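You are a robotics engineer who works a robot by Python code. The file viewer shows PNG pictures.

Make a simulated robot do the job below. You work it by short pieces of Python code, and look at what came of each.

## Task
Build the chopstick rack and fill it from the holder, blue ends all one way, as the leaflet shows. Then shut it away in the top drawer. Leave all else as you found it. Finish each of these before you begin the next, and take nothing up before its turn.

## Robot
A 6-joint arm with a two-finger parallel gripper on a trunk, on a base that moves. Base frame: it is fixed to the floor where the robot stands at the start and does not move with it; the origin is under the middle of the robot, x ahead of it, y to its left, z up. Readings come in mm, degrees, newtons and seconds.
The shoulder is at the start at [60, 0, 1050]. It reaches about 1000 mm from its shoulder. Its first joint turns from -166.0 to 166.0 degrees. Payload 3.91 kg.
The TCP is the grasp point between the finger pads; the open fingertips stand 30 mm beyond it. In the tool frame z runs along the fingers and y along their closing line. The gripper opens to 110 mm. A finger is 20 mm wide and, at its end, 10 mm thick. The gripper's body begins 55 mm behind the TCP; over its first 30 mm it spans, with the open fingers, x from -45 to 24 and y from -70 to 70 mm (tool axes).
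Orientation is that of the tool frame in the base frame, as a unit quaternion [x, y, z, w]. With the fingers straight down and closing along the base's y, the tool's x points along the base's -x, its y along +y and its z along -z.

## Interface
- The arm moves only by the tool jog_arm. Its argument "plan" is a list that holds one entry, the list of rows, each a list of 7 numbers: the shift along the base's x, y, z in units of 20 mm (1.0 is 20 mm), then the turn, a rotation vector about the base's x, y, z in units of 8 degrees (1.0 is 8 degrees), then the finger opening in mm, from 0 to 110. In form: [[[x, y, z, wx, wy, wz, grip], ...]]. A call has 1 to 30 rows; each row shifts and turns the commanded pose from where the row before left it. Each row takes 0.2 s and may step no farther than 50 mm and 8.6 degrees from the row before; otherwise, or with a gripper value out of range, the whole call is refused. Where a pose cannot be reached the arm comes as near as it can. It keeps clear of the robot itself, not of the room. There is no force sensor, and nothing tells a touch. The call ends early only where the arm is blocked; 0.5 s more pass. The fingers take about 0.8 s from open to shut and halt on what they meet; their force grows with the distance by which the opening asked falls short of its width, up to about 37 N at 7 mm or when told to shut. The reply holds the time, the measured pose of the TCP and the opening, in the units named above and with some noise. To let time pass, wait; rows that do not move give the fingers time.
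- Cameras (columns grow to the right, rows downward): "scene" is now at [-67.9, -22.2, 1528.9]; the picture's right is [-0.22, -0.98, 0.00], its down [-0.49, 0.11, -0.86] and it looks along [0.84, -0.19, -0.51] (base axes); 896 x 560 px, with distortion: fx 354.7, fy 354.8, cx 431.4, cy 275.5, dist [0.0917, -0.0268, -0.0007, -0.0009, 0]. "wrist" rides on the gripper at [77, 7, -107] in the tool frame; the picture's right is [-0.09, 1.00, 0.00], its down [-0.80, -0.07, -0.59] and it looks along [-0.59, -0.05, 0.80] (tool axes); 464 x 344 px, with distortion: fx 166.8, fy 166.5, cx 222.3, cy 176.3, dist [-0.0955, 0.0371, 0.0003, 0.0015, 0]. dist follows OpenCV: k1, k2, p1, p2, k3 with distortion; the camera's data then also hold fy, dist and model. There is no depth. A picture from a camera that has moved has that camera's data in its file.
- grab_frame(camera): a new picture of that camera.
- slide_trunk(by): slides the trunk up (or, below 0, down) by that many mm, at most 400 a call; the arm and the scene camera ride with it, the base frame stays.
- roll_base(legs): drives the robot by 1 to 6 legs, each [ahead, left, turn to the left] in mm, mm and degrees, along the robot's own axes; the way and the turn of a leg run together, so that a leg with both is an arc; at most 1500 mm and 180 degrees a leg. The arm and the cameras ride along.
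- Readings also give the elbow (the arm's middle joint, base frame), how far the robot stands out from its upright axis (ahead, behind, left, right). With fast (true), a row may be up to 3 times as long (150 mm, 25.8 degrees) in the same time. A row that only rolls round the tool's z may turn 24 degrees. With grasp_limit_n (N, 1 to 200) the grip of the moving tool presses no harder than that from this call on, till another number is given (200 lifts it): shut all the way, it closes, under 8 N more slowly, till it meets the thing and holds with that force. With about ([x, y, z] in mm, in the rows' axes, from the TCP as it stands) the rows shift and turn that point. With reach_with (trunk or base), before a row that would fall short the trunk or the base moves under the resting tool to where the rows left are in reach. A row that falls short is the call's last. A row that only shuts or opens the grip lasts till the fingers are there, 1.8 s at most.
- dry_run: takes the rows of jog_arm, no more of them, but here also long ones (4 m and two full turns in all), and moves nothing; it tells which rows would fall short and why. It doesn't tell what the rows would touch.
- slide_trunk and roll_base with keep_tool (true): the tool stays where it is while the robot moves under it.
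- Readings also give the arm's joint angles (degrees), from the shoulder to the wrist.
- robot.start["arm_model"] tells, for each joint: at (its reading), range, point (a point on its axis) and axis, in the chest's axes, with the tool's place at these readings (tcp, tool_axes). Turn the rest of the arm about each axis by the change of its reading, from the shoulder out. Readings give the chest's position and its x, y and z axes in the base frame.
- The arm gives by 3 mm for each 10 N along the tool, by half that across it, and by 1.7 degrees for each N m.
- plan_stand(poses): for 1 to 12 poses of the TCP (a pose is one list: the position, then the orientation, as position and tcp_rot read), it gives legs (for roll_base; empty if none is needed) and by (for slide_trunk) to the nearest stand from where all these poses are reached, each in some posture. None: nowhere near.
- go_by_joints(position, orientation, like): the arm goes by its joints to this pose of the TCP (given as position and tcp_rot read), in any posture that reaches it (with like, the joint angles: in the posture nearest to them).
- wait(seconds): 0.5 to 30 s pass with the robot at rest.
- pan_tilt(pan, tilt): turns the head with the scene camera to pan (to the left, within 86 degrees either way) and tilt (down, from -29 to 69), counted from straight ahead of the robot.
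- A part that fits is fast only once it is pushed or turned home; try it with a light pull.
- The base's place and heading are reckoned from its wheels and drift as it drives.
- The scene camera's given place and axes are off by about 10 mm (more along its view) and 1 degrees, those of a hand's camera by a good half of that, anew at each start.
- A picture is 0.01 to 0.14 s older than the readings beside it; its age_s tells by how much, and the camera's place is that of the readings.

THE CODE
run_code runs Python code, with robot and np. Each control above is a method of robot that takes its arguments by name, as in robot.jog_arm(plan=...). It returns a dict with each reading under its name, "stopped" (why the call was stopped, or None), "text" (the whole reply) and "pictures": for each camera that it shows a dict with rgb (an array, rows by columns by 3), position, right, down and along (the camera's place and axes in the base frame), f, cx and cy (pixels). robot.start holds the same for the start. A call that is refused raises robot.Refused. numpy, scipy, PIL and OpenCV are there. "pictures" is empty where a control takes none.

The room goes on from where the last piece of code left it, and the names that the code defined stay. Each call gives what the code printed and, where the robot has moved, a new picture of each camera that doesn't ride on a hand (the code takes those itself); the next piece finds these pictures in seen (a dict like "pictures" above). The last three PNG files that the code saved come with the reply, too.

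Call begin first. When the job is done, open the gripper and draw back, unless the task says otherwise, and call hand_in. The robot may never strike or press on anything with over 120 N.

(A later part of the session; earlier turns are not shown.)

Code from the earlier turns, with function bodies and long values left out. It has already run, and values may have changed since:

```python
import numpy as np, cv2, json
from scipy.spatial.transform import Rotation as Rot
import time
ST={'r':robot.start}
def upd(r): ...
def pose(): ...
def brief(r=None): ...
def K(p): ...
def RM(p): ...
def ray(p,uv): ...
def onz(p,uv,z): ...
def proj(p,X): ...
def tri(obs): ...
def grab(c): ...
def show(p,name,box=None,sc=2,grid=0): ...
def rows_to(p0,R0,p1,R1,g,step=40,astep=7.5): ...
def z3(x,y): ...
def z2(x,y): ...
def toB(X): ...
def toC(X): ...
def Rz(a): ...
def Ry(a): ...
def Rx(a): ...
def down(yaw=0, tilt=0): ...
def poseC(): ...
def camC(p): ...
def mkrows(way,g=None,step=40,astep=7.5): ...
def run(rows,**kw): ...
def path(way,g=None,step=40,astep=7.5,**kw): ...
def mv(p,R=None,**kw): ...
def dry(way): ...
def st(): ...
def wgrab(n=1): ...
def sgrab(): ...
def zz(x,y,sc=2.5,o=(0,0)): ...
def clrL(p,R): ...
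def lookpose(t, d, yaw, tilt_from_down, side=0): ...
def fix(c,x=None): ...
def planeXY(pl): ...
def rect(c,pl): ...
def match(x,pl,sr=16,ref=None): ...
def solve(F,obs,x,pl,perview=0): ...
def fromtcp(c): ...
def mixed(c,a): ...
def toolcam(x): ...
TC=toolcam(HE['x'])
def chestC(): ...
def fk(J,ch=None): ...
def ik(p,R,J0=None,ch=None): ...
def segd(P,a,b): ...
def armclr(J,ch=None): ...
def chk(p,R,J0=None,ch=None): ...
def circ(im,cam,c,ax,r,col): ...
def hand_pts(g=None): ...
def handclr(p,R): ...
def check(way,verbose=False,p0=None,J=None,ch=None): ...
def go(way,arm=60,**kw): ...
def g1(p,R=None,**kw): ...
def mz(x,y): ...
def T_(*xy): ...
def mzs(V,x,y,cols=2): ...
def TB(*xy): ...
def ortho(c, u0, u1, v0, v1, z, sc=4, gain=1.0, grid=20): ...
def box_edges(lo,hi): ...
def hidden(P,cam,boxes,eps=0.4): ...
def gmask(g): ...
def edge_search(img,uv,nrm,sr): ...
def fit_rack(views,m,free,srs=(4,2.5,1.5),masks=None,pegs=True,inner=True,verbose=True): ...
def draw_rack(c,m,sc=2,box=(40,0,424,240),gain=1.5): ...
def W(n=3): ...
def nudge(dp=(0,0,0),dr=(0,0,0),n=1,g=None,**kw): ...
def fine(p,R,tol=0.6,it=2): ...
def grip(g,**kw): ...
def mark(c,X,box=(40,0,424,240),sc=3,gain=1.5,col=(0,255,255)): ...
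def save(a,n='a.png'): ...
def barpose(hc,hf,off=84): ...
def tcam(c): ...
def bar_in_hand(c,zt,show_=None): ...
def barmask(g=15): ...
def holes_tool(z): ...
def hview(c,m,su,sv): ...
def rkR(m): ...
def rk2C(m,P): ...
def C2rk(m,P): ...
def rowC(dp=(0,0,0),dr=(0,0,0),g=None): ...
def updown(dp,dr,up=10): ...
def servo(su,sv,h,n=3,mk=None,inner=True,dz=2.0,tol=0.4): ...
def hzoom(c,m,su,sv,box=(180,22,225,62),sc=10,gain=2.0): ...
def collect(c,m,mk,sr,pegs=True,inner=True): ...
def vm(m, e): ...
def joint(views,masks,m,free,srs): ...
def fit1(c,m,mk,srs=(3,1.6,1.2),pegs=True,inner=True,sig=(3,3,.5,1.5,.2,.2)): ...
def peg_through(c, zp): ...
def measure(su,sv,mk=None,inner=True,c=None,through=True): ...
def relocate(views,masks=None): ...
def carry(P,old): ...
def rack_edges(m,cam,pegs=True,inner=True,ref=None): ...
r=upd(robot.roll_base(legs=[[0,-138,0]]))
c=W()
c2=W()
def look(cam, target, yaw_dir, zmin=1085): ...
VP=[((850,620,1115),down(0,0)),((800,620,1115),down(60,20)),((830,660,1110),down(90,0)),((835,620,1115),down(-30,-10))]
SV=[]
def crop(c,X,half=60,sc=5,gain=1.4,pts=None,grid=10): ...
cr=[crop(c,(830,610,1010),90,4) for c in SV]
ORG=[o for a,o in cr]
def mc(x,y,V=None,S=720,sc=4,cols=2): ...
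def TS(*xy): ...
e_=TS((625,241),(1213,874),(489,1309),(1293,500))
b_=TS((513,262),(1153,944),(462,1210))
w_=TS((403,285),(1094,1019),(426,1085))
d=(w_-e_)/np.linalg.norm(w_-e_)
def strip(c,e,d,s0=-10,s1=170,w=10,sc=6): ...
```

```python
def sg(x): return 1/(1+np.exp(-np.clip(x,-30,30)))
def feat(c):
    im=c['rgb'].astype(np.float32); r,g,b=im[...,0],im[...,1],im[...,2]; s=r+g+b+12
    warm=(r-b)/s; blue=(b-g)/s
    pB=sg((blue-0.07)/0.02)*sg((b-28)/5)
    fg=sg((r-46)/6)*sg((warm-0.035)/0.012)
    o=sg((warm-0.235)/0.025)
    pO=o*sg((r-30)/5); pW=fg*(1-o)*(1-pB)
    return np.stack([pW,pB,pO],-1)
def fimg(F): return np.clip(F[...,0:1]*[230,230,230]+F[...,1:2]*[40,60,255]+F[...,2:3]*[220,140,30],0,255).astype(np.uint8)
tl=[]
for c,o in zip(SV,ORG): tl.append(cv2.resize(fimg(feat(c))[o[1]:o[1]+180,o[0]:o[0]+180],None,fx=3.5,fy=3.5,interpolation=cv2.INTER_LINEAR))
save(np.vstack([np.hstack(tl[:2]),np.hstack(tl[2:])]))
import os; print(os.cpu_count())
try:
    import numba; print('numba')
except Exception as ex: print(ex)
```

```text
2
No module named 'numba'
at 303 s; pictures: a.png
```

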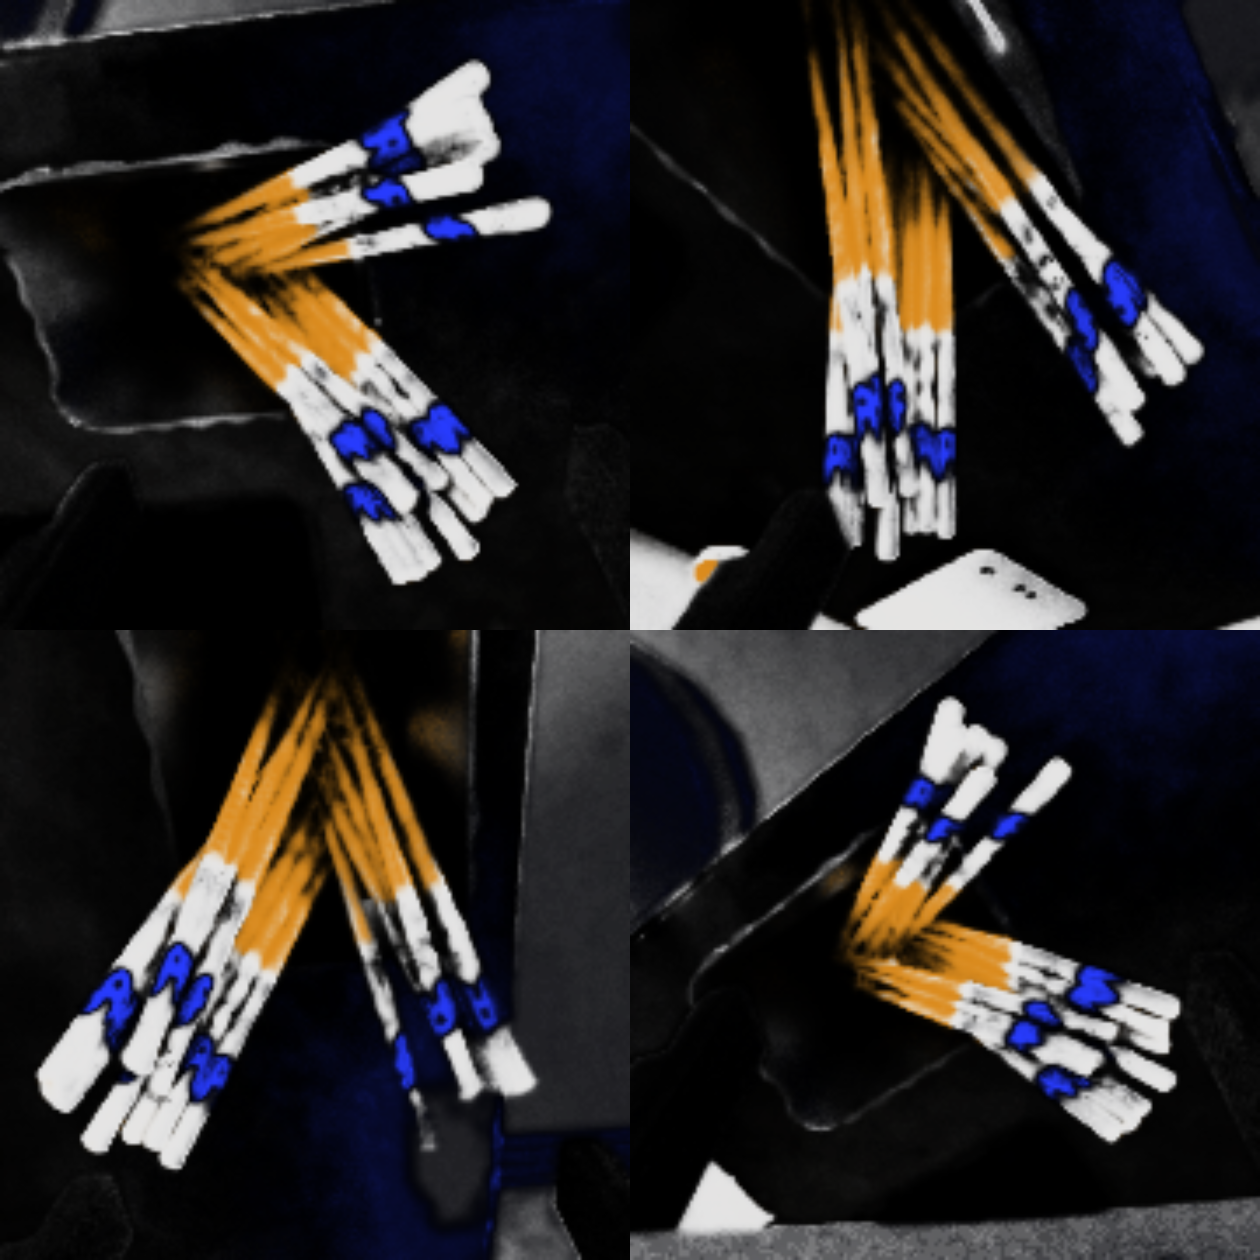

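```python
VP2=[((830,645,1110),down(-85,0)),((900,600,1115),down(-100,0)),((870,610,1112),down(140,0))]
for p,R in VP2: print(p,(R.apply(hand_pts())+p)[:,2].min().round(0),chk(p,R))
for i,(p,R) in enumerate(VP2):
    if i==2: g1((860,600,1130),down(20))
    g1(p,R); upd(robot.wait(seconds=0.5)); SV.append(W(4))
cr=[crop(c,(830,610,1010),90,3.2) for c in SV[4:]]
save(np.hstack([a for a,o in cr])); st()
```

```text
(830, 645, 1110) 1080.0 ([-65.0, 58.0, 0.0, 35.0, 0.0, 86.0, 149.0], np.float64(0.0), 357)
(900, 600, 1115) 1085.0 ([-58.0, 59.0, 0.0, 34.0, 0.0, 87.0, 157.0], np.float64(0.0), 306)
(870, 610, 1112) 1082.0 ([-61.0, 57.0, 0.0, 37.0, 0.0, 85.0, -80.0], np.float64(0.0), 317)
t 315.1 C [ 869.6  609.9 1111.6] z [-0.011 -0.001 -1.   ] y [-0.641 -0.767  0.008] grip 109.7 J [-60.7, 57.3, 0.0, 37.2, 0.5, 85.7, -80.0] elb [ 638.  331. 1397.]
at 315 s; pictures: scene, a.png
```

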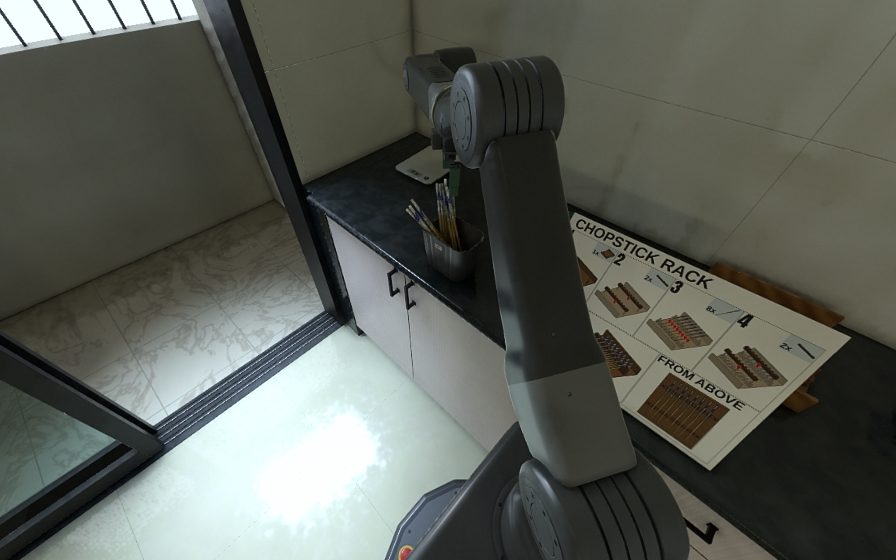

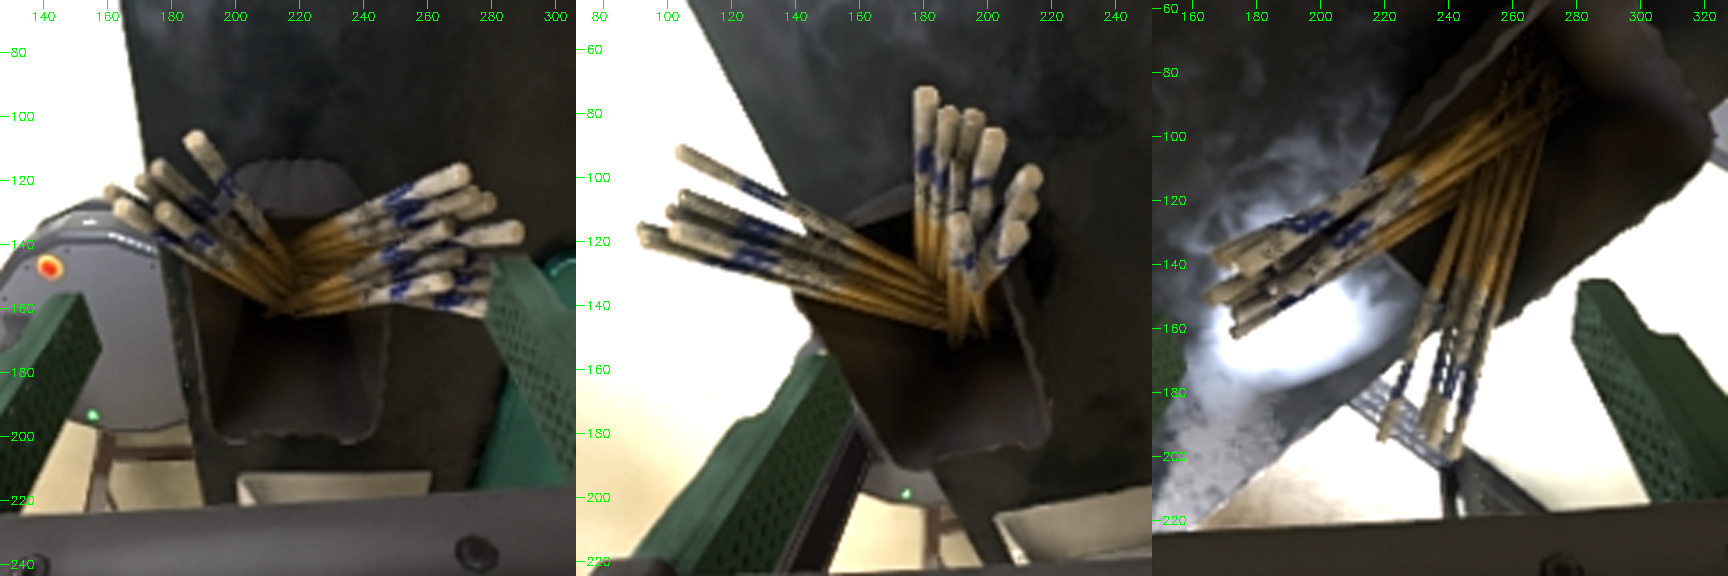

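```python
UVg=np.stack(np.meshgrid(np.arange(464),np.arange(344)),-1).reshape(-1,2).astype(float)
_n=cv2.undistortPointsIter(UVg.reshape(-1,1,2),K(TC),np.array(TC['dist'],float),None,None,(3,30,1e-8)).reshape(-1,2)
RAYS=np.c_[_n,np.ones(len(_n))]; RAYS/=np.linalg.norm(RAYS,axis=1)[:,None]; RAYS=RAYS.astype(np.float32)
PIXA=(RAYS[:,2]**1.3/167).astype(np.float32)
def fproj(c,X):
    cc=(X-c['position'])@RM(c).T; z=np.maximum(cc[...,2],5); xn=np.clip(cc[...,0]/z,-2.2,2.2);yn=np.clip(cc[...,1]/z,-2.2,2.2);r2=xn*xn+yn*yn;k1,k2,p1,p2,_=c['dist']; f=1+k1*r2+k2*r2*r2
    return np.stack([c['f']*(xn*f+2*p1*xn*yn+p2*(r2+2*xn*xn))+c['cx'],c['fy']*(yn*f+p1*(r2+2*yn*yn)+2*p2*xn*yn)+c['cy']],-1),np.linalg.norm(cc,axis=-1)
LV=125.
def colr(s):
    b=sg((s-23.5)/1.0)*sg((40-s)/1.0); o=sg((s-73)/1.0)
    return np.stack([(1-b)*(1-o)*(0.97-0.12*sg((s-40)/2)),b*0.85,o*0.9],-1)
class View:
    def __init__(s,c):
        s.c=c; s.F=feat(c).reshape(-1,3); im=c['rgb'].reshape(-1,3).astype(float)
        bright=cv2.dilate((c['rgb'].min(-1)>135).astype(np.uint8),np.ones((3,3),np.uint8)).ravel()>0
        bright&=cv2.dilate((cv2.erode((c['rgb'].min(-1)>135).astype(np.uint8),np.ones((5,5),np.uint8))),np.ones((9,9),np.uint8)).ravel()>0
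        s.w=((gmask(c['g'])>0).ravel()&~bright).astype(np.float32); s.o=np.array(c['position']); s.R=RAYS@RM(c).astype(np.float32); s.L={}
    def pix(s,E,D,pad=4):
        uv,dd=fproj(s.c,E+np.linspace(-3,LV,7)[:,None]*D); m=np.zeros((344,464),np.uint8)
        for k in range(6): cv2.line(m,tuple(map(int,uv[k])),tuple(map(int,uv[k+1])),1,int(2*(4*200/dd[k]+pad)))
        return np.flatnonzero(m.ravel())
    def rend(s,E,D,ix,soft=1.):
        v=s.R[ix]; w=E-s.o; b=v@D; vw=v@w; dw=D@w; den=np.maximum(1-b*b,0.02)
        t=(vw-b*dw)/den; ss=t*b-dw; sc=np.clip(ss,2.2,LV); t=vw+sc*b
        d2=np.maximum(w@w+2*sc*dw+sc*sc-t*t,0); d=np.sqrt(d2); r=3.55-sc*0.005
        h=np.sqrt(np.maximum(r*r-d2,0)/den); se=np.maximum(ss,0)-b*np.minimum(h,12)
        a=sg((r-d)/(t*PIXA[ix]*0.42*soft))*sg((LV-8-sc)/4)
        return a,colr(se),t-h
    def set(s,k,E,D):
        ix=s.pix(E,D,2); s.L[k]=(ix,)+s.rend(E,D,ix)
    def layers(s,ix,skip=None):
        A=[];C=[];T=[]; pos=np.full(len(s.F),-1); pos[ix]=np.arange(len(ix))
        for k,(jx,a,c,t) in s.L.items():
            if k==skip: continue
            p=pos[jx]; m=(p>=0)&(a>0.01)
            if not m.any(): continue
            aa=np.zeros(len(ix),np.float32);cc=np.zeros((len(ix),3),np.float32);tt=np.full(len(ix),1e4,np.float32); aa[p[m]]=a[m];cc[p[m]]=c[m];tt[p[m]]=t[m]; A.append(aa);C.append(cc);T.append(tt)
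        if not A: return np.zeros((1,len(ix))),np.zeros((1,len(ix),3)),np.full((1,len(ix)),1e4)
        A=np.array(A);C=np.array(C);T=np.array(T); o=T.argsort(0)
        return np.take_along_axis(A,o,0),np.take_along_axis(C,o[...,None],0),np.take_along_axis(T,o,0)
    @staticmethod
    def comp(A,C):
        Tr=np.cumprod(np.r_[np.ones((1,A.shape[1])),1-A],0); return ((Tr[:-1]*A)[...,None]*C).sum(0),Tr[-1]
    def full(s):
        P=np.zeros_like(s.F); Z=np.full(len(s.F),1e4,np.float32)
        if s.L:
            ix=np.unique(np.concatenate([l[0] for l in s.L.values()])); A,C,T=s.layers(ix); P[ix]=s.comp(A,C)[0]; Z[ix]=np.where(A>0.5,T,1e4).min(0)
        return P,Z
WF=np.array([1,1.3,0.55],np.float32)
TIP0=np.array([825,510,862.])
def basis(D):
    e1=np.cross(D,[0,0,1.]); e1/=np.linalg.norm(e1); return e1,np.cross(D,e1)
def refine(VS,S,k,soft=1.,pad=4,iters=4,commit=True,ED=None):
    E,D=ED or S[k]; e1,e2=basis(D); pre=[]
    for V in VS:
        ix=V.pix(E,D,pad); ix=ix[V.w[ix]>0]
        if len(ix)<10: continue
        A,C,T=V.layers(ix,k); t=V.rend(E,D,ix)[2]; fr=T<t[None]
        Cf,Tf=V.comp(A*fr,C); Cb,_=V.comp(A*~fr,C); pre.append((V,ix,Cf+Tf[:,None]*Cb-V.F[ix],Tf,Cb))
    oth=[(S[j][0]+np.arange(3,150,6)[:,None]*S[j][1]) for j in S if j!=k]; oth=np.vstack(oth) if oth else np.zeros((0,3))
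    def par(x):
        Dn=D+(e1*x[3]+e2*x[4])/70; Dn/=np.linalg.norm(Dn); return E+D*30+e1*x[0]+e2*x[1]+D*x[2]-Dn*30,Dn
    def res(x):
        En,Dn=par(x); r=[]
        for V,ix,r0,Tf,Cb in pre:
            a,c,_=V.rend(En,Dn,ix,soft); r.append(((r0+(Tf*a)[:,None]*(c-Cb))*WF).ravel())
        r.append((En+Dn*240-TIP0)/np.array([30,30,10.])*1.0)
        q=oth-En; s_=np.clip(q@Dn,3,150); dd=np.linalg.norm(q-s_[:,None]*Dn,axis=1); r.append(np.maximum(5.8-dd,0)*0.8)
        return np.concatenate(r)
    x=np.zeros(5); r=res(x); c0=r@r; lam=1e-2
    for it in range(iters):
        Jm=np.stack([(res(x+np.eye(5)[i]*0.15)-r)/0.15 for i in range(5)],1); H=Jm.T@Jm; g=Jm.T@r; ok=False
        for tr in range(4):
            dx=-np.linalg.solve(H+lam*np.diag(np.diag(H))+1e-3*np.eye(5),g); dx*=min(1,4/(np.abs(dx).max()+1e-9))
            for f_ in((2.,1.) if tr==0 else (1.,)):
                r2=res(x+dx*f_)
                if r2@r2<r@r: x=x+dx*f_;r=r2;ok=True;break
            if ok: break
            lam=lam*10+0.1
        if not ok or np.abs(dx).max()<0.05: break
    gain=sum(((r0*WF)**2).sum() for V,ix,r0,Tf,Cb in pre)-r@r
    ED=par(x)
    if commit:
        S[k]=ED
        for V in VS: V.set(k,*ED)
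    return ED,gain,np.abs(x).max()
SS=np.array([3,9,15,20,27,32,37,45,55,66,80,95]); CS=colr(SS.astype(float))
def cands(VS,n=60000,top=6,box=((740,560,985),(950,720,1075)),rng=np.random.default_rng(0),near=None):
    PZ=[V.full() for V in VS]
    def score(E,T):
        D=T-E; D/=np.linalg.norm(D,axis=1)[:,None]; X=E[:,None]+SS[None,:,None]*D[:,None]; sc=np.zeros(len(E))
        for V,(P,Z) in zip(VS,PZ):
            uv,dd=fproj(V.c,X); ii=np.clip(uv[...,1].round(),0,343).astype(int)*464+np.clip(uv[...,0].round(),0,463).astype(int)
            F=V.F[ii]; g=(((F-P[ii])*WF)**2).sum(-1)-(((F-CS)*WF)**2).sum(-1); sc+=(g*V.w[ii]*(dd-3<Z[ii])).sum(1)
        return sc
    E=rng.uniform(box[0],box[1],(n*3,3)); T=TIP0+rng.uniform(-1,1,(n*3,3))*[45,45,10]; L=np.linalg.norm(E-T,axis=1); k=np.abs(L-240)<22; E,T=E[k][:n],T[k][:n]
    for sE,sT,keep in((2.5,10,600),(1.5,7,300),(0.8,4,200)):
        sc=score(E,T); o=np.argsort(-sc)[:keep]; E=np.repeat(E[o],20,0);T=np.repeat(T[o],20,0); m=(np.arange(len(E))%20>0)[:,None]
        E=E+rng.normal(0,sE,E.shape)*m; T=T+rng.normal(0,sT,E.shape)*m*[1,1,0.5]
    sc=score(E,T); out=[]
    for i in np.argsort(-sc):
        if all(np.linalg.norm(E[i]-e)>6 for e,d in out):
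            out.append((E[i],(T[i]-E[i])/np.linalg.norm(T[i]-E[i])))
            if len(out)==top: break
    return out
def addone(VS,S,k,**kw):
    best=None
    for ED in cands(VS,**kw):
        ED,g,_=refine(VS,S,k,iters=3,commit=False,ED=ED)
        if best is None or g>best[1]: best=(ED,g)
    ED,g,_=refine(VS,S,k,iters=4,ED=best[0]); return g
def overlay(VS,S,X=(830,610,1010),half=85,sc=3.5,cols=3,gain=1.4,ids=None,L=73):
    tl=[]
    for V in VS:
        a,o=crop(V.c,X,half,sc,gain,grid=0)
        for k,(E,D) in S.items():
            uv=(fproj(V.c,E+np.array([0,23.5,40,L])[:,None]*D)[0]-o+.5)*sc; P=uv.round().astype(np.int32); col=(255,0,0) if ids and k in ids else (0,255,0)
            cv2.polylines(a,[P],False,col,1); cv2.circle(a,tuple(map(int,P[0])),2,col,-1); d=uv[0]-uv[1]; d=d/np.linalg.norm(d)*12
            cv2.putText(a,str(k),tuple(map(int,uv[0]+d+[-6,5])),0,0.5,(255,60,255),2)
        tl.append(a)
    while len(tl)%cols: tl.append(np.zeros_like(tl[0]))
    return np.vstack([np.hstack(tl[i:i+cols]) for i in range(0,len(tl),cols)])
t0=time.time()
VS=[View(c) for c in SV]; S={}
for k in range(16):
    g=addone(VS,S,k,top=3,n=40000); print(k,round(g),S[k][0].round(1),S[k][1].round(2),round(time.time()-t0))
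save(overlay([VS[i] for i in (0,1,2,4,5,6)],S))
```

```text
0 1624 [ 884.5  635.2 1043.1] [-0.31 -0.59 -0.75] 4
1 1594 [ 788.   657.6 1035.6] [ 0.18 -0.68 -0.72] 6
2 1398 [ 889.8  664.6 1035.2] [-0.46 -0.57 -0.68] 9
3 1393 [ 770.9  658.7 1030.5] [ 0.25 -0.7  -0.67] 11
4 991 [ 885.5  647.4 1029.7] [-0.4  -0.64 -0.65] 13
5 1322 [ 903.7  634.2 1056.9] [-0.37 -0.48 -0.79] 16
6 1002 [ 799.7  677.8 1027.7] [ 0.2  -0.69 -0.69] 19
7 944 [ 885.6  669.5 1036.6] [-0.43 -0.55 -0.72] 22
8 616 [ 897.3  660.2 1036.2] [-0.5  -0.59 -0.64] 24
9 332 [ 890.8  636.9 1031. ] [-0.44 -0.61 -0.67] 27
10 395 [ 901.4  655.5 1050.7] [-0.33 -0.58 -0.74] 30
11 268 [ 908.9  642.3 1048.7] [-0.45 -0.52 -0.73] 33
12 251 [ 781.3  665.4 1013.7] [ 0.34 -0.72 -0.61] 36
13 49 [ 880.8  632.3 1048.3] [-0.16 -0.51 -0.85] 38
14 74 [ 767.4  659.9 1026.6] [ 0.3  -0.66 -0.68] 41
15 41 [ 898.3  629.1 1063.1] [-0.24 -0.34 -0.91] 44
at 315 s; pictures: a.png
```

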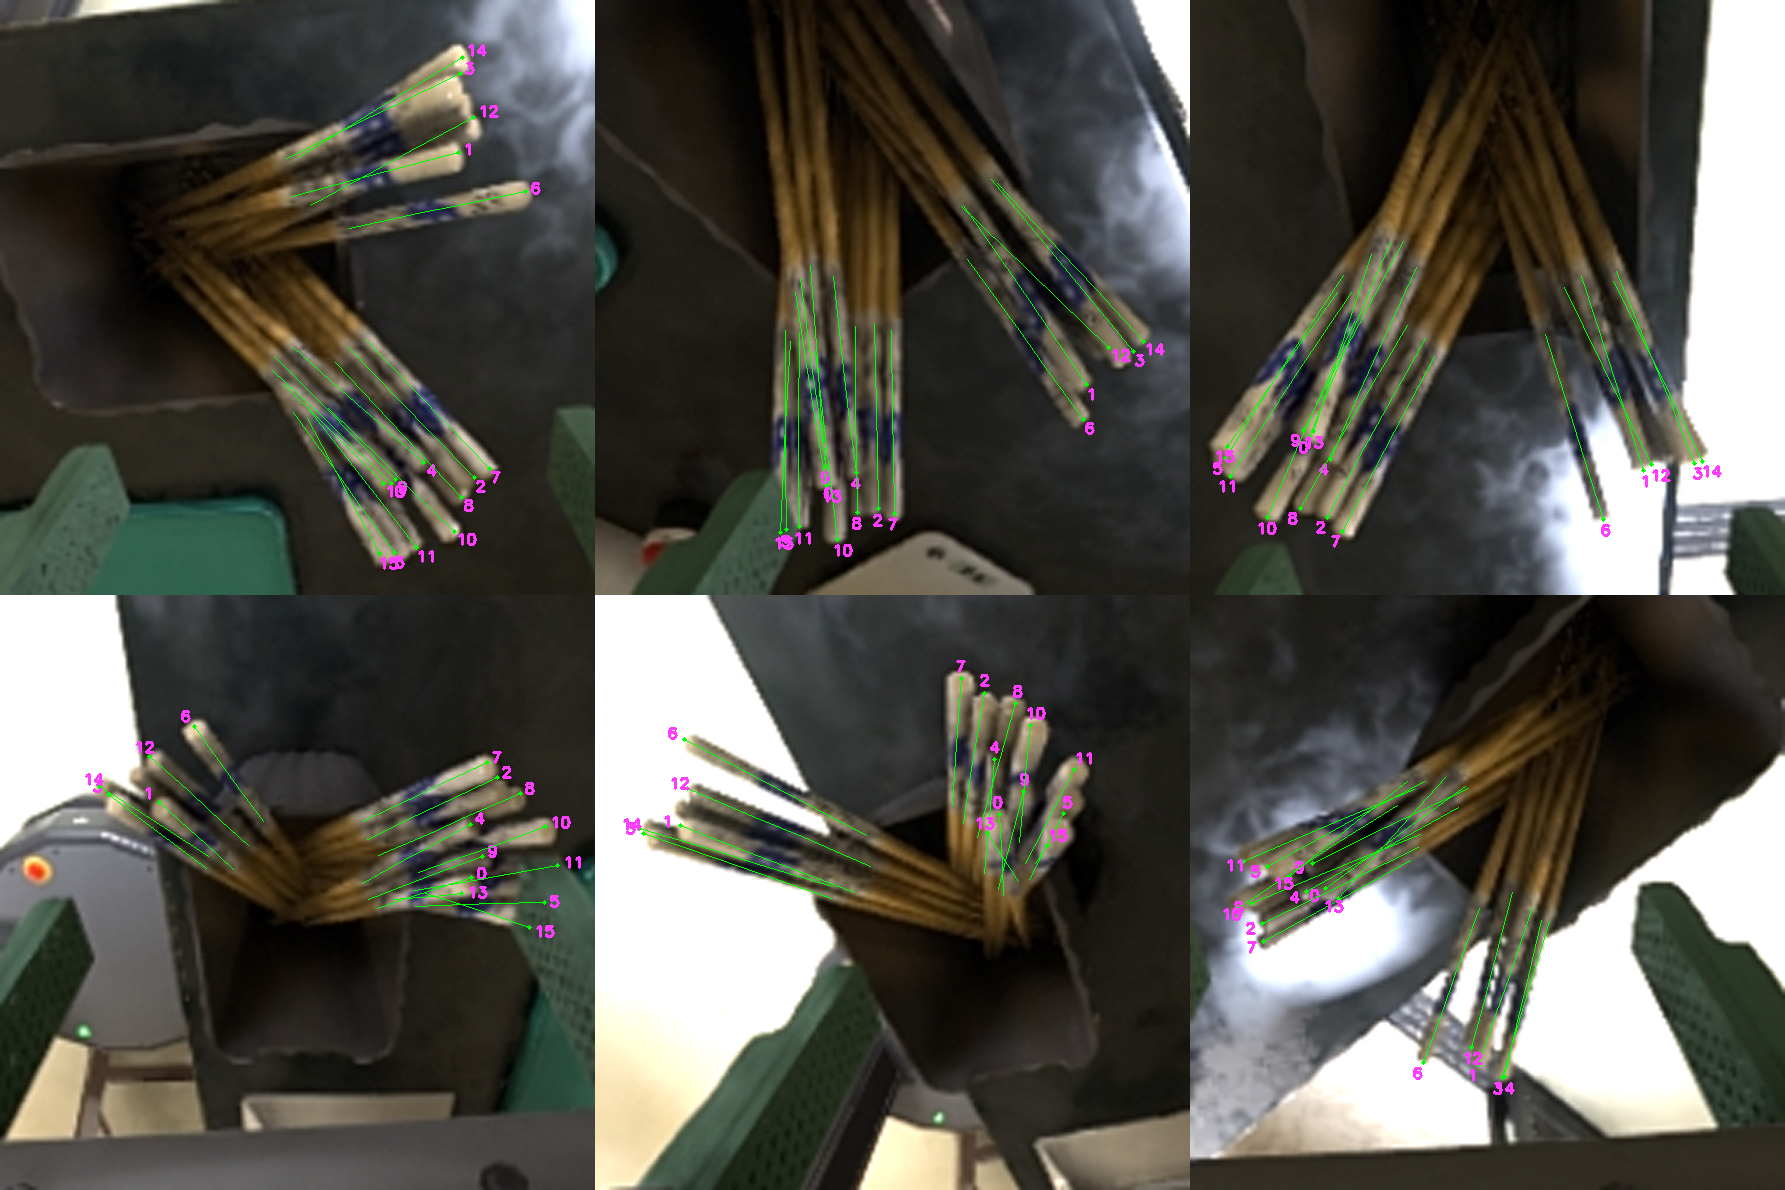

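```python
def align_views(VS,S,verbose=False):
    sh=[]
    for V in VS:
        P=V.full()[0].reshape(344,464,3); F=V.F.reshape(344,464,3); w=V.w.reshape(344,464,1)*WF
        Pb=cv2.GaussianBlur(P,(0,0),1.0);Fb=cv2.GaussianBlur(F,(0,0),1.0); gy,gx=np.gradient(Pb,axis=(0,1)); r=(Fb-Pb)*w; gx=gx*w;gy=gy*w
        H=np.array([[(gx*gx).sum(),(gx*gy).sum()],[(gx*gy).sum(),(gy*gy).sum()]])+np.eye(2)*10
        d=-np.linalg.solve(H,[(gx*r).sum(),(gy*r).sum()])   # picture is shifted by d against the model
        X=np.mean([E+D*25 for E,D in S.values()],0); c=V.c; v=X-c['position']; v/=np.linalg.norm(v); e1,e2=basis(v)
        Jm=np.stack([fproj(c,X+e)[0]-fproj(c,X)[0] for e in(e1,e2)],1); a=np.linalg.solve(Jm,d); sh.append(-(a[0]*e1+a[1]*e2))
    sh=np.array(sh); sh-=sh.mean(0)
    for V,s_ in zip(VS,sh):
        V.c=dict(V.c); V.c['position']=V.c['position']+s_; V.o=np.array(V.c['position'])
        for k in S: V.set(k,*S[k])
    if verbose: print('view shifts',np.linalg.norm(sh,axis=1).round(2))
def total(VS): return sum((((V.full()[0]-V.F)*WF)**2*V.w[:,None]).sum() for V in VS)
def sweep(VS,S,n=1,soft=1.,pad=4,iters=2):
    for i in range(n):
        g={k:refine(VS,S,k,soft,pad,iters)[1:] for k in list(S)}
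    return g
def drop(VS,S,k):
    S.pop(k)
    for V in VS: V.L.pop(k,None)
def swap(VS,S,ks,**kw):
    t=total(VS); keep=dict(S)
    for k in ks: drop(VS,S,k)
    sweep(VS,S,1)
    for k in ks: addone(VS,S,k,**kw)
    sweep(VS,S,2); t2=total(VS); print('swap',ks,round(t-t2))
    if t2>t:
        for k in keep:
            S[k]=keep[k]
            for V in VS: V.set(k,*S[k])
t0=time.time()
for k in(13,14,15): drop(VS,S,k)
align_views(VS,S,True); g=sweep(VS,S,1); align_views(VS,S,True); g=sweep(VS,S,1)
for k in (13,14,15): print(k,addone(VS,S,k,top=5)); g=sweep(VS,S,1)
align_views(VS,S,True); g=sweep(VS,S,2); print({k:round(v[0]) for k,v in g.items()},time.time()-t0)
save(overlay([VS[i] for i in (0,1,2,4,5,3)],S))
```

```text
view shifts [0.3  0.43 0.22 0.43 0.22 0.33 0.29]
view shifts [0.1  0.23 0.14 0.15 0.13 0.2  0.17]
13 93.54176285096923
14 -8.582318016739237
15 -11.540547445855736
view shifts [0.09 0.14 0.11 0.07 0.08 0.11 0.09]
{0: 891, 1: 579, 2: 1037, 3: 412, 4: 1102, 5: 410, 6: 1010, 7: 1109, 8: 478, 9: 756, 10: 412, 11: 178, 12: 241, 13: 317, 14: 68, 15: 55} 24.17582368850708
at 315 s; pictures: a.png
```

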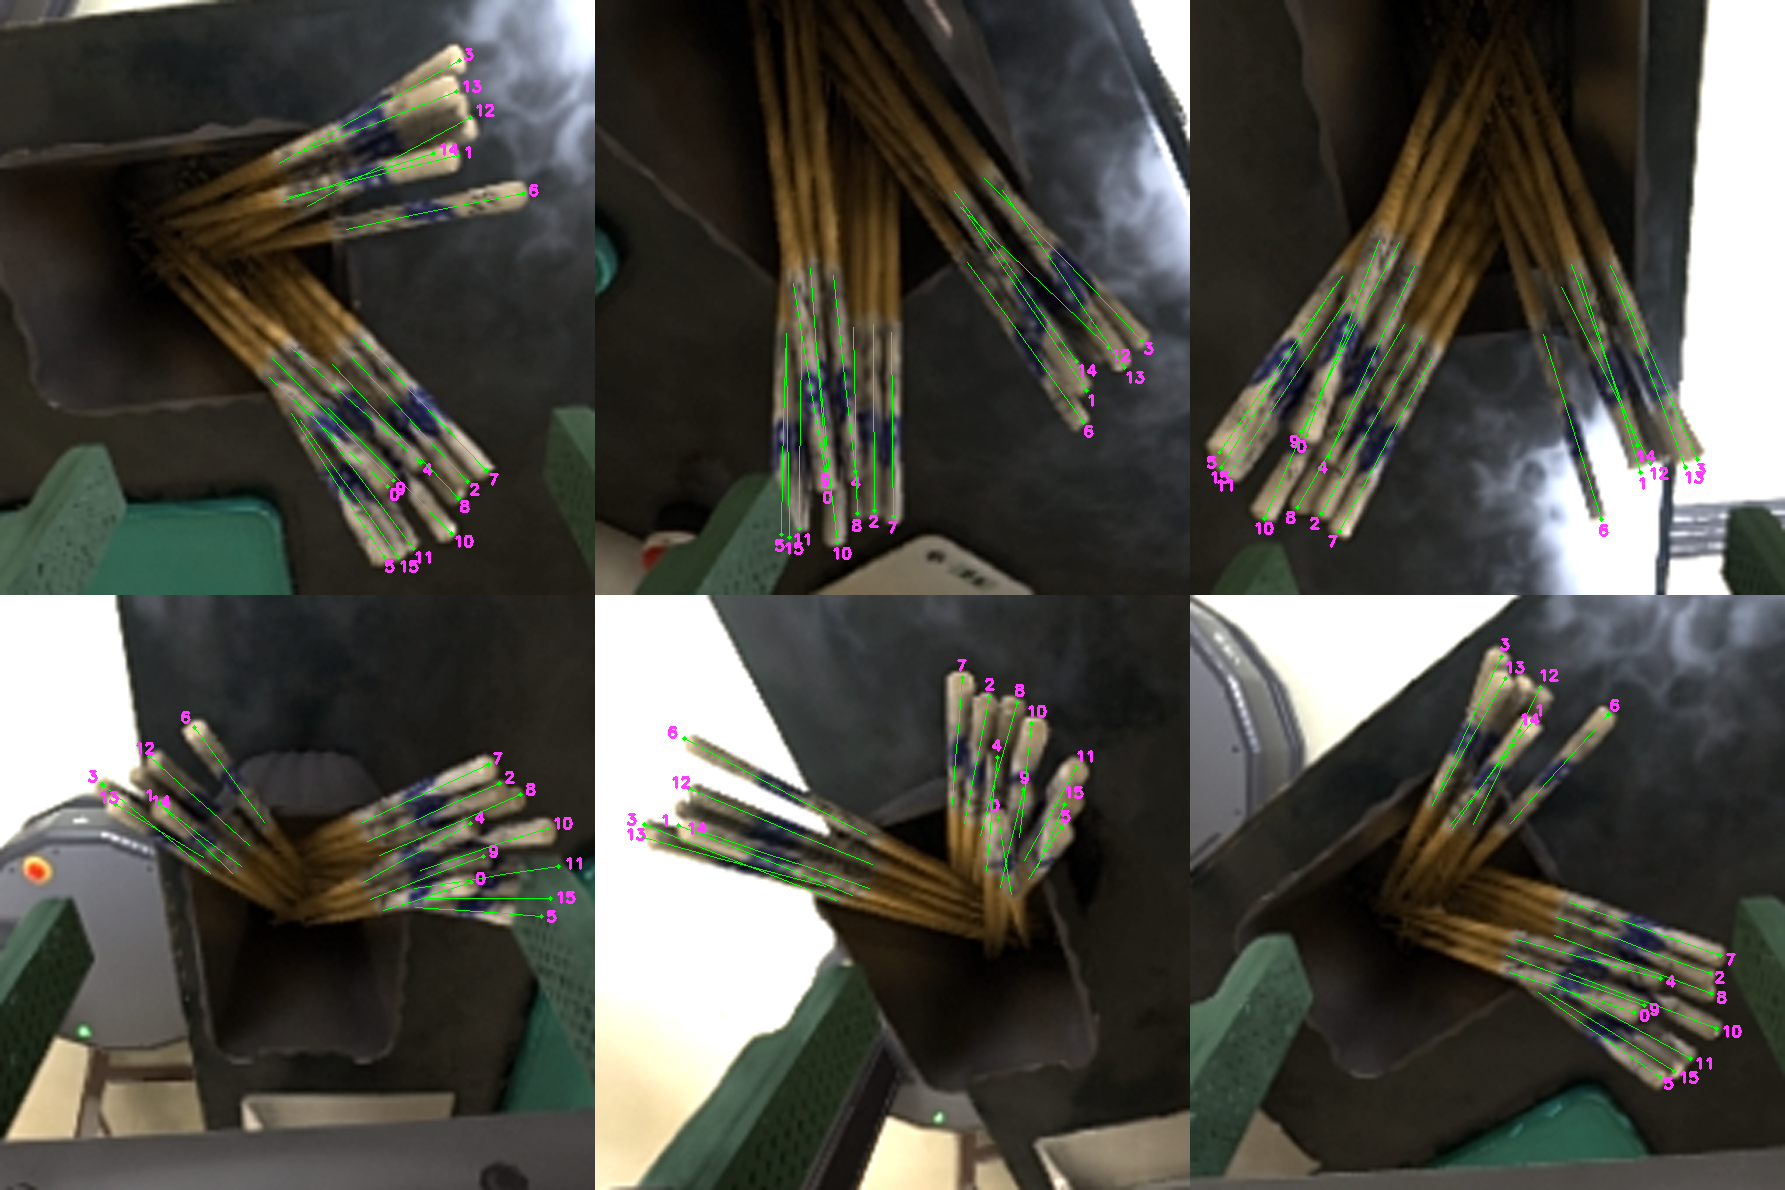

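```python
def put(VS,S,k,E,D):
    S[k]=(np.array(E,float),np.array(D,float)/np.linalg.norm(D))
    for V in VS: V.set(k,*S[k])
E,D=S[12]; put(VS,S,14,E+[-4,-1.5,1],D); put(VS,S,12,E+[3.5,1.5,0],D)
g=sweep(VS,S,4)
def table(S,g=None):
    for k,(E,D) in sorted(S.items()): print(k,E.round(1),'az',round(np.degrees(np.arctan2(-D[1],-D[0]))),'el',round(np.degrees(np.arcsin(-D[2]))),'tip',(E+240*D).round(0),round(g[k][0]) if g else '')
table(S,g)
save(overlay([VS[i] for i in (0,4,5)],S))
a=[ortho(SV[i],740,920,430,660,z_,3,2.5) for z_ in (965,) for i in (0,4,3)]; save(np.hstack(a),'b.png')
```

```text
0 [ 883.8  634.5 1045. ] az 66 el 50 tip [821. 493. 862.] 897
1 [ 788.2  657.7 1036. ] az 104 el 45 tip [830. 494. 866.] 1005
2 [ 890.4  663.1 1035.8] az 51 el 43 tip [779. 528. 872.] 1040
3 [ 767.8  660.  1025. ] az 113 el 37 tip [842. 482. 882.] 394
4 [ 886.   647.4 1028. ] az 57 el 40 tip [786. 492. 875.] 1102
5 [ 902.1  631.4 1060.4] az 51 el 56 tip [816. 527. 862.] 393
6 [ 799.8  677.6 1028.4] az 106 el 44 tip [848. 512. 862.] 1014
7 [ 885.5  669.3 1037.4] az 52 el 46 tip [783. 539. 864.] 1109
8 [ 897.3  659.9 1036.4] az 50 el 40 tip [780. 520. 881.] 478
9 [ 890.5  637.2 1031.5] az 55 el 42 tip [789. 492. 870.] 762
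10 [ 901.4  655.5 1051.3] az 60 el 49 tip [822. 520. 870.] 411
11 [ 908.8  642.2 1048.8] az 48 el 47 tip [800. 521. 872.] 185
12 [ 779.8  662.5 1008.6] az 118 el 36 tip [871. 491. 868.] 98
13 [ 774.2  657.5 1036.4] az 107 el 50 tip [820. 509. 853.] 292
14 [ 781.9  665.8 1015.1] az 111 el 35 tip [852. 483. 877.] 53
15 [ 904.3  636.2 1058.2] az 54 el 55 tip [825. 525. 861.] 65
at 315 s; pictures: a.png
```

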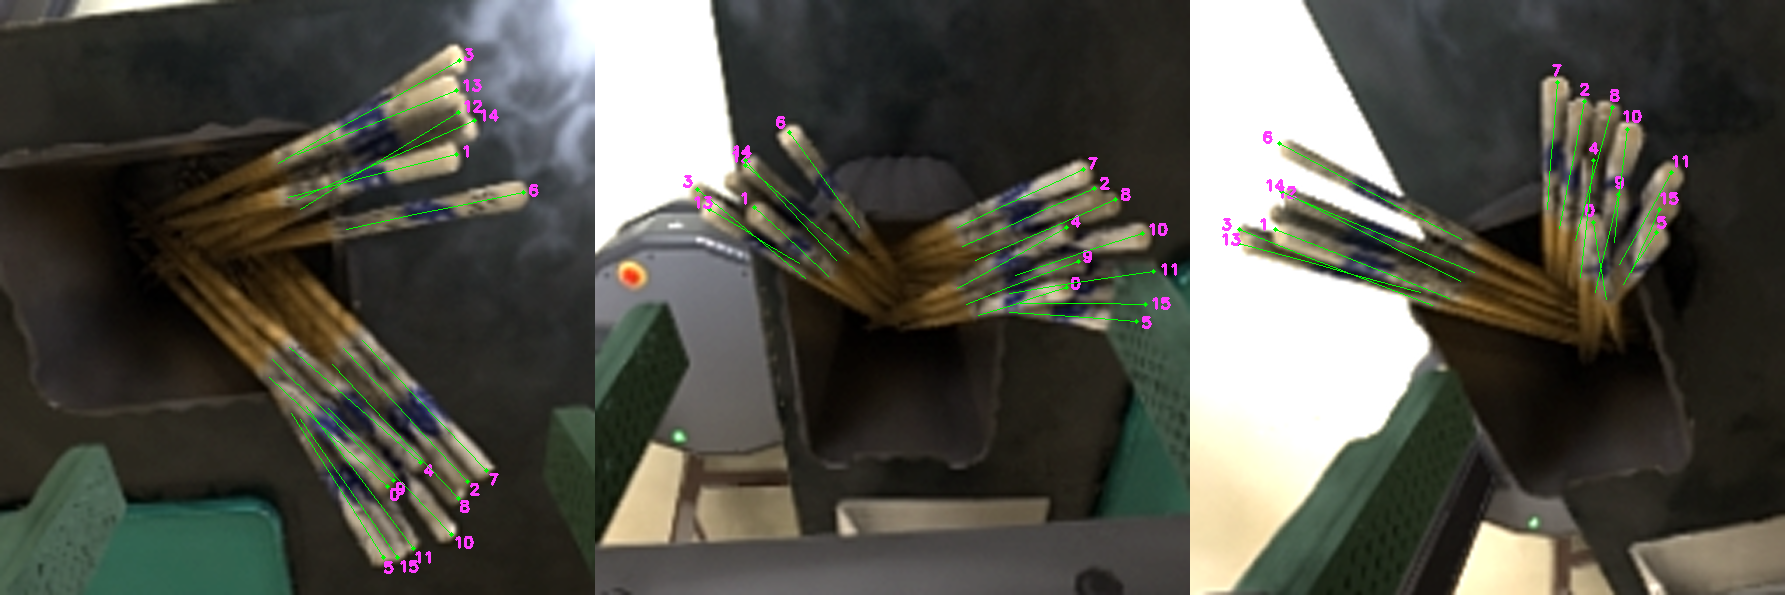

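View /workdir/runs/start0/b.png

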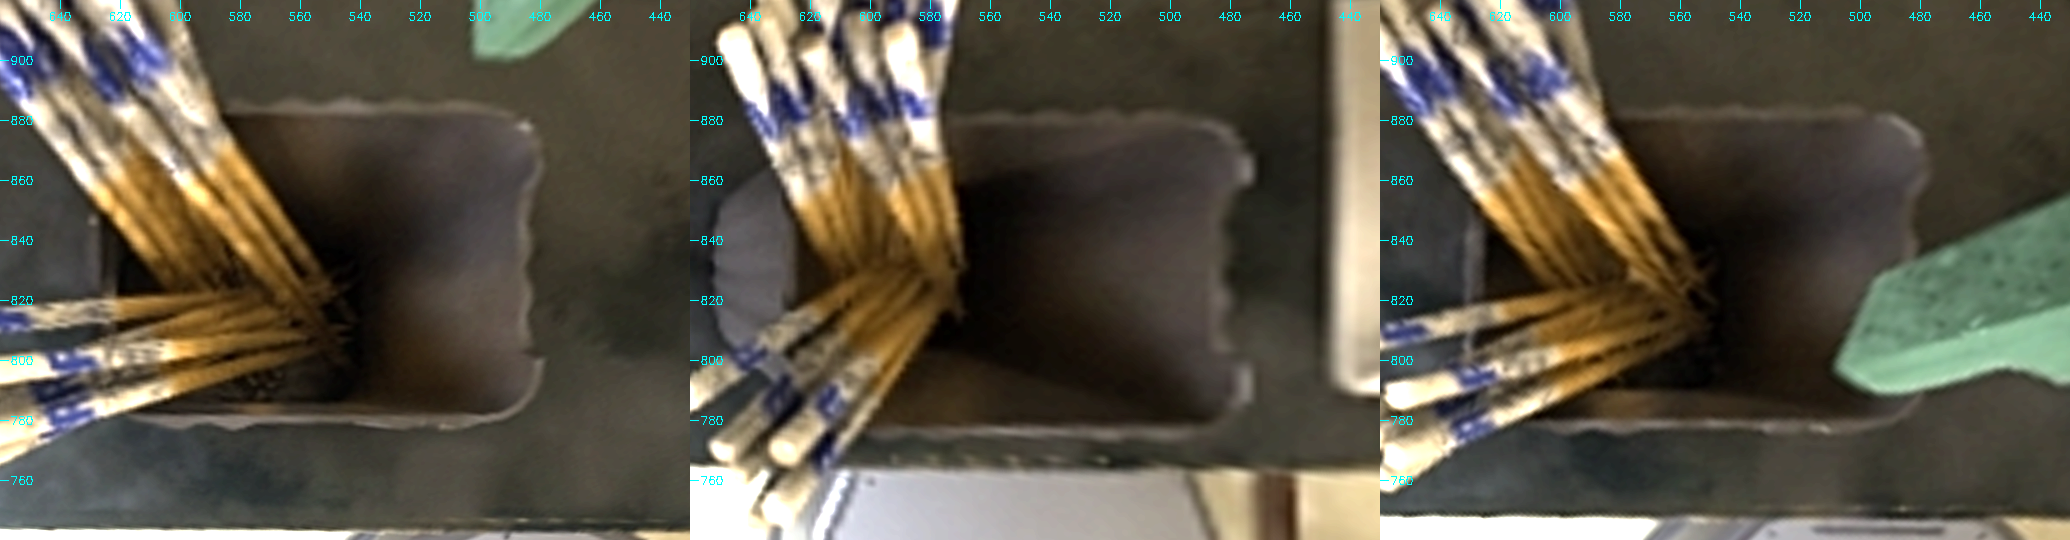

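```python
RIM=dict(u0=779,u1=879,v0=488,v1=628,z=979)
def rimpts():
    r=RIM; P=[]
    for z in(r['z'],r['z']-20,r['z']-45,r['z']-80):
        for u_ in np.arange(r['u0'],r['u1']+1,6): P+=[(u_,r['v0'],z),(u_,r['v1'],z)]
        for v_ in np.arange(r['v0'],r['v1']+1,6): P+=[(r['u0'],v_,z),(r['u1'],v_,z)]
    return np.array(P,float)
def boxd(Q,lo,hi):
    d=np.maximum(np.array(lo)-Q,Q-np.array(hi)); return np.linalg.norm(np.maximum(d,0),axis=1)+np.minimum(d.max(1),0)
def gpose(E,D,s,phi,beta,h=4):
    n0=np.array([0,0,1.])-D*D[2]; n0/=np.linalg.norm(n0); n=Rot.from_rotvec(D*np.radians(phi)).apply(n0); b=np.radians(beta)
    z=-n*np.cos(b)-D*np.sin(b); x=D*np.cos(b)-n*np.sin(b); M=np.c_[x,np.cross(z,x),z]
    return E+s*D-z*(30-h),M
def clear(p,M,OP,RP,g):
    Q=(OP-p)@M; Qr=(RP-p)@M; w=g/2+10
    f=min(boxd(Q,(-10,-w,5),(10,w,30)).min(),boxd(Q,(-10,-w-8,-55),(10,w+8,9)).min())-3.5 if len(Q) else 99
    fr=min(boxd(Qr,(-10,-w,5),(10,w,30)).min(),boxd(Qr,(-10,-w-8,-55),(10,w+8,9)).min())
    A=np.vstack([Q,Qr])
    b=min(boxd(A,(-45,-70,-85),(24,70,-55)).min(),boxd(A,(-48,-72,-260),(48,72,-85)).min(),np.linalg.norm(A-[84,9,-111],axis=1).min()-32)-2
    return f,fr,b
def others(S,k): 
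    L=[S[j][0]+np.arange(2,170,2.)[:,None]*S[j][1] for j in S if j!=k]; return np.vstack(L) if L else np.zeros((0,3))
def plan_grasps(S,ks=None,g=12,betas=(5,12,20),phis=range(-90,91,10),ss=(8,12,17,23,30,38),h=4,top=1):
    RP=rimpts(); out=[]
    for k in ks or S:
        E,D=S[k]; OP=others(S,k); L=[]
        for s in ss:
            for ph in phis:
                for be in betas:
                    p,M=gpose(E,D,s,ph,be,h); f,fr,b=clear(p,M,OP,RP,g)
                    if b<12 or fr<5: continue
                    sc=min(f,5)+0.1*min(f,10)-0.02*abs(ph)-0.00025*ph*ph+0.05*min(b,30)-0.25*max(0,14-s)-0.02*abs(be-12)
                    L.append((round(sc,2),k,s,ph,be,round(f,1),round(b)))
        L.sort(reverse=True); out+=L[:top]
    out.sort(reverse=True); return out
t0=time.time(); PG=plan_grasps(S); print(time.time()-t0)
for a in PG:
    p,M=gpose(*S[a[1]],*a[2:5]); print(a,'z',M[:,2].round(2),chk(p,Rot.from_matrix(M),[-55,45,0,70,0,40,0]))
```

```text
10.644251108169556
(np.float64(0.12), 1, 38, -10, 5, np.float64(-0.4), 19) z [-0.35  0.69 -0.63] ([-50.0, 54.0, 0.0, 64.0, 60.0, 56.0, -91.0], np.float64(0.0), 170)
(np.float64(-2.67), 6, 38, 0, 5, np.float64(-2.9), 13) z [-0.21  0.73 -0.66] ([-53.0, 53.0, 0.0, 65.0, 59.0, 46.0, -92.0], np.float64(0.0), 187)
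(np.float64(-2.72), 5, 17, -20, 5, np.float64(-3.0), 26) z [ 0.26  0.85 -0.46] ([-46.0, 48.0, 0.0, 74.0, 96.0, 25.0, -97.0], np.float64(0.0), 146)
(np.float64(-4.01), 0, 30, 30, 5, np.float64(-3.4), 14) z [ 0.75  0.45 -0.49] ([-60.0, 52.0, 0.0, 92.0, -129.0, 31.0, 127.0], np.float64(0.0), 221)
(np.float64(-6.18), 13, 12, 30, 5, np.float64(-5.2), 19) z [ 0.26  0.83 -0.49] ([-67.0, 48.0, 0.0, 95.0, -13.0, -23.0, -13.0], np.float64(0.0), 237)
(np.float64(-7.25), 10, 12, 10, 5, np.float64(-7.2), 35) z [ 0.55  0.6  -0.58] ([-52.0, 50.0, 0.0, 82.0, -157.0, 7.0, 151.0], np.float64(0.0), 188)
(np.float64(-7.84), 3, 17, 90, 5, np.float64(-4.9), 64) z [0.89 0.45 0.05] ([-83.0, 64.0, 0.0, 77.0, 60.0, -72.0, -86.0], np.float64(0.0), 325)
(np.float64(-8.21), 14, 30, 0, 12, np.float64(-8.2), 16) z [-0.26  0.69 -0.68] ([-53.0, 53.0, 0.0, 65.0, 57.0, 48.0, -93.0], np.float64(0.0), 189)
(np.float64(-8.47), 7, 12, 10, 5, np.float64(-7.6), 15) z [ 0.61  0.5  -0.61] ([-60.0, 53.0, 0.0, 83.0, -111.0, 17.0, 116.0], np.float64(0.0), 247)
(np.float64(-9.23), 2, 12, 10, 5, np.float64(-8.4), 17) z [ 0.6   0.46 -0.66] ([-61.0, 52.0, 0.0, 82.0, -95.0, 18.0, 101.0], np.float64(0.0), 261)
(np.float64(-9.72), 4, 17, 10, 5, np.float64(-9.8), 29) z [ 0.52  0.49 -0.7 ] ([-58.0, 51.0, 0.0, 86.0, -99.0, 10.0, 99.0], np.float64(0.0), 231)
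(np.float64(-10.56), 15, 38, -90, 5, np.float64(-7.4), 48) z [-0.78  0.62  0.07] ([-36.0, 84.0, 0.0, 21.0, 90.0, 106.0, -70.0], np.float64(0.0), 49)
(np.float64(-10.67), 8, 17, 0, 5, np.float64(-10.9), 34) z [ 0.46  0.55 -0.7 ] ([-58.0, 51.0, 0.0, 83.0, -85.0, 5.0, 90.0], np.float64(0.0), 235)
(np.float64(-11.05), 12, 17, 70, 5, np.float64(-8.6), 23) z [ 0.7   0.68 -0.23] ([-77.0, 57.0, 0.0, 86.0, 45.0, -48.0, -77.0], np.float64(0.0), 283)
(np.float64(-12.5), 9, 17, 0, 5, np.float64(-12.6), 38) z [ 0.42  0.6  -0.68] ([-60.0, 49.0, 0.0, 83.0, -25.0, 2.0, 28.0], np.float64(9.5), 221)
(np.float64(-12.58), 11, 30, 0, 5, np.float64(-12.7), 31) z [ 0.53  0.59 -0.61] ([-50.0, 49.0, 0.0, 77.0, 152.0, -2.0, -151.0], np.float64(0.0), 195)
at 315 s; pictures: none, as the robot has not moved
```

```python
def xsec(S,k,s,sc=7,half=45,gr=None):
    E,D=S[k]; n0=np.array([0,0,1.])-D*D[2]; n0/=np.linalg.norm(n0); r0=np.cross(D,n0)  # seen from the blue end; right = phi>0 side
    a=np.full((2*half*sc,2*half*sc,3),255,np.uint8); O=E+s*D
    f=lambda X:(int((half+(X-O)@r0)*sc),int((half-(X-O)@n0)*sc))
    for j,(Ej,Dj) in S.items():
        t=((O-Ej)@D)/(Dj@D); X=Ej+t*Dj
        col=(255,0,0) if j==k else ((0,0,0) if t>-10 else (190,190,190))
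        cv2.circle(a,f(X),int(3.5*sc),col,2); cv2.putText(a,f'{j}',tuple(np.array(f(X))+[-9,0]),0,0.5,col,1); cv2.putText(a,f'{t-s:+.0f}',tuple(np.array(f(X))+[-14,13]),0,0.38,(0,120,0),1)
    if gr is not None:
        p,M,g=gr
        for sy in(-1,1):
            P=[p+M@np.array(q) for q in[(0,sy*g/2,-5),(0,sy*g/2,30),(0,sy*(g/2+10),30),(0,sy*(g/2+10),8),(0,sy*(g/2+18),8),(0,sy*(g/2+18),-5)]]
            cv2.polylines(a,[np.array([f(x) for x in P],np.int32)],False,(0,150,0),2)
    return a
save(np.hstack([xsec(S,1,15),xsec(S,9,10)]))
```

```text
at 315 s; pictures: a.png
```

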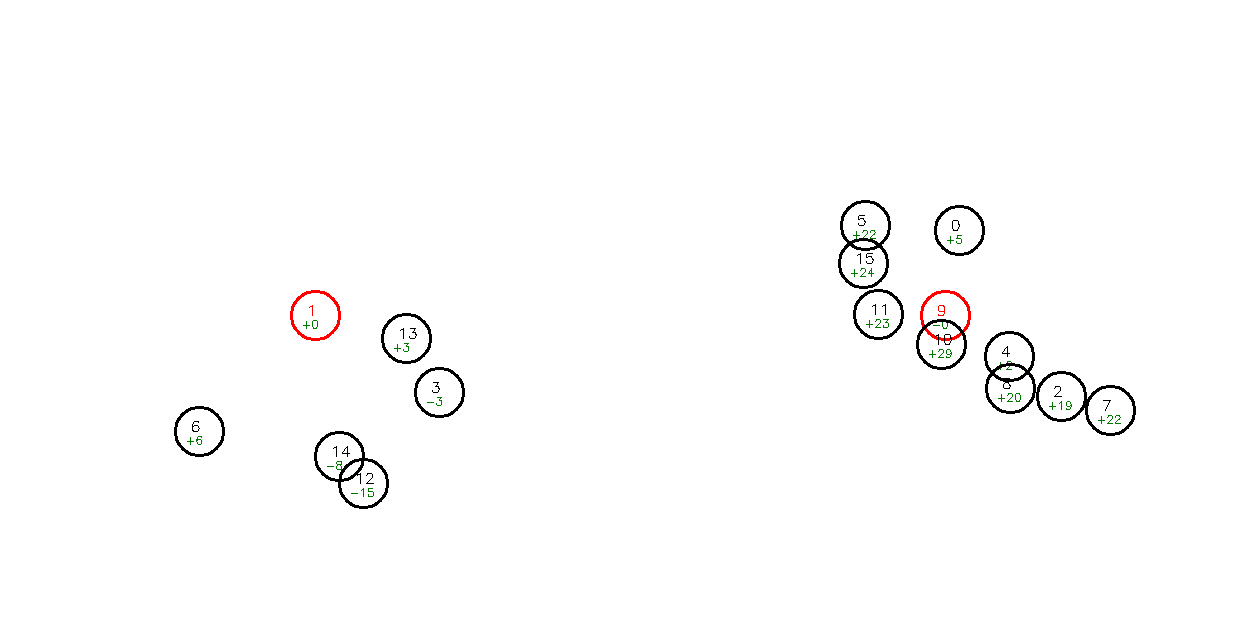

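```python
g1((800,560,1180),down(30)); upd(robot.pan_tilt(pan=50,tilt=35)); Sa=sgrab(); pa=W(1)['tcp']
g1((720,560,1200),down(-60)); Sb=sgrab(); pb=W(1)['tcp']
def hand_overlay(Sx,pr,half=70,sc=5):
    p,R=pr; a,o=None,None; u_=proj(Sx,p+R.apply([20,0,-70]))[0]; x0,y0=int(u_[0]-half),int(u_[1]-half)
    a=cv2.resize(np.clip(Sx['rgb'][y0:y0+2*half,x0:x0+2*half]*1.8,0,255).astype(np.uint8),None,fx=sc,fy=sc,interpolation=cv2.INTER_CUBIC)
    f=lambda Q:((proj(Sx,R.apply(Q)+p)-[x0,y0]+.5)*sc).round().astype(np.int32)
    for lo,hi in [((-10,55,8),(10,65,30)),((-10,-65,8),(10,-55,30)),((-45,-70,-85),(24,70,-55))]:
        for A,B in box_edges(lo,hi): cv2.polylines(a,[f([A,B])],False,(0,255,255),1)
    c0=f([[84,9,-111]])[0]; v=R.inv().apply(np.cross(Sx['position']-(p+R.apply([84,9,-111])),[0,0,1])); v/=np.linalg.norm(v)
    cv2.circle(a,tuple(map(int,c0)),int(np.linalg.norm(f([np.array([84,9,-111])+v*32])[0]-c0)),(255,0,0),1)
    return a
save(np.hstack([hand_overlay(Sa,pa),hand_overlay(Sb,pb)]))
```

```text
at 323 s; pictures: scene, a.png
```

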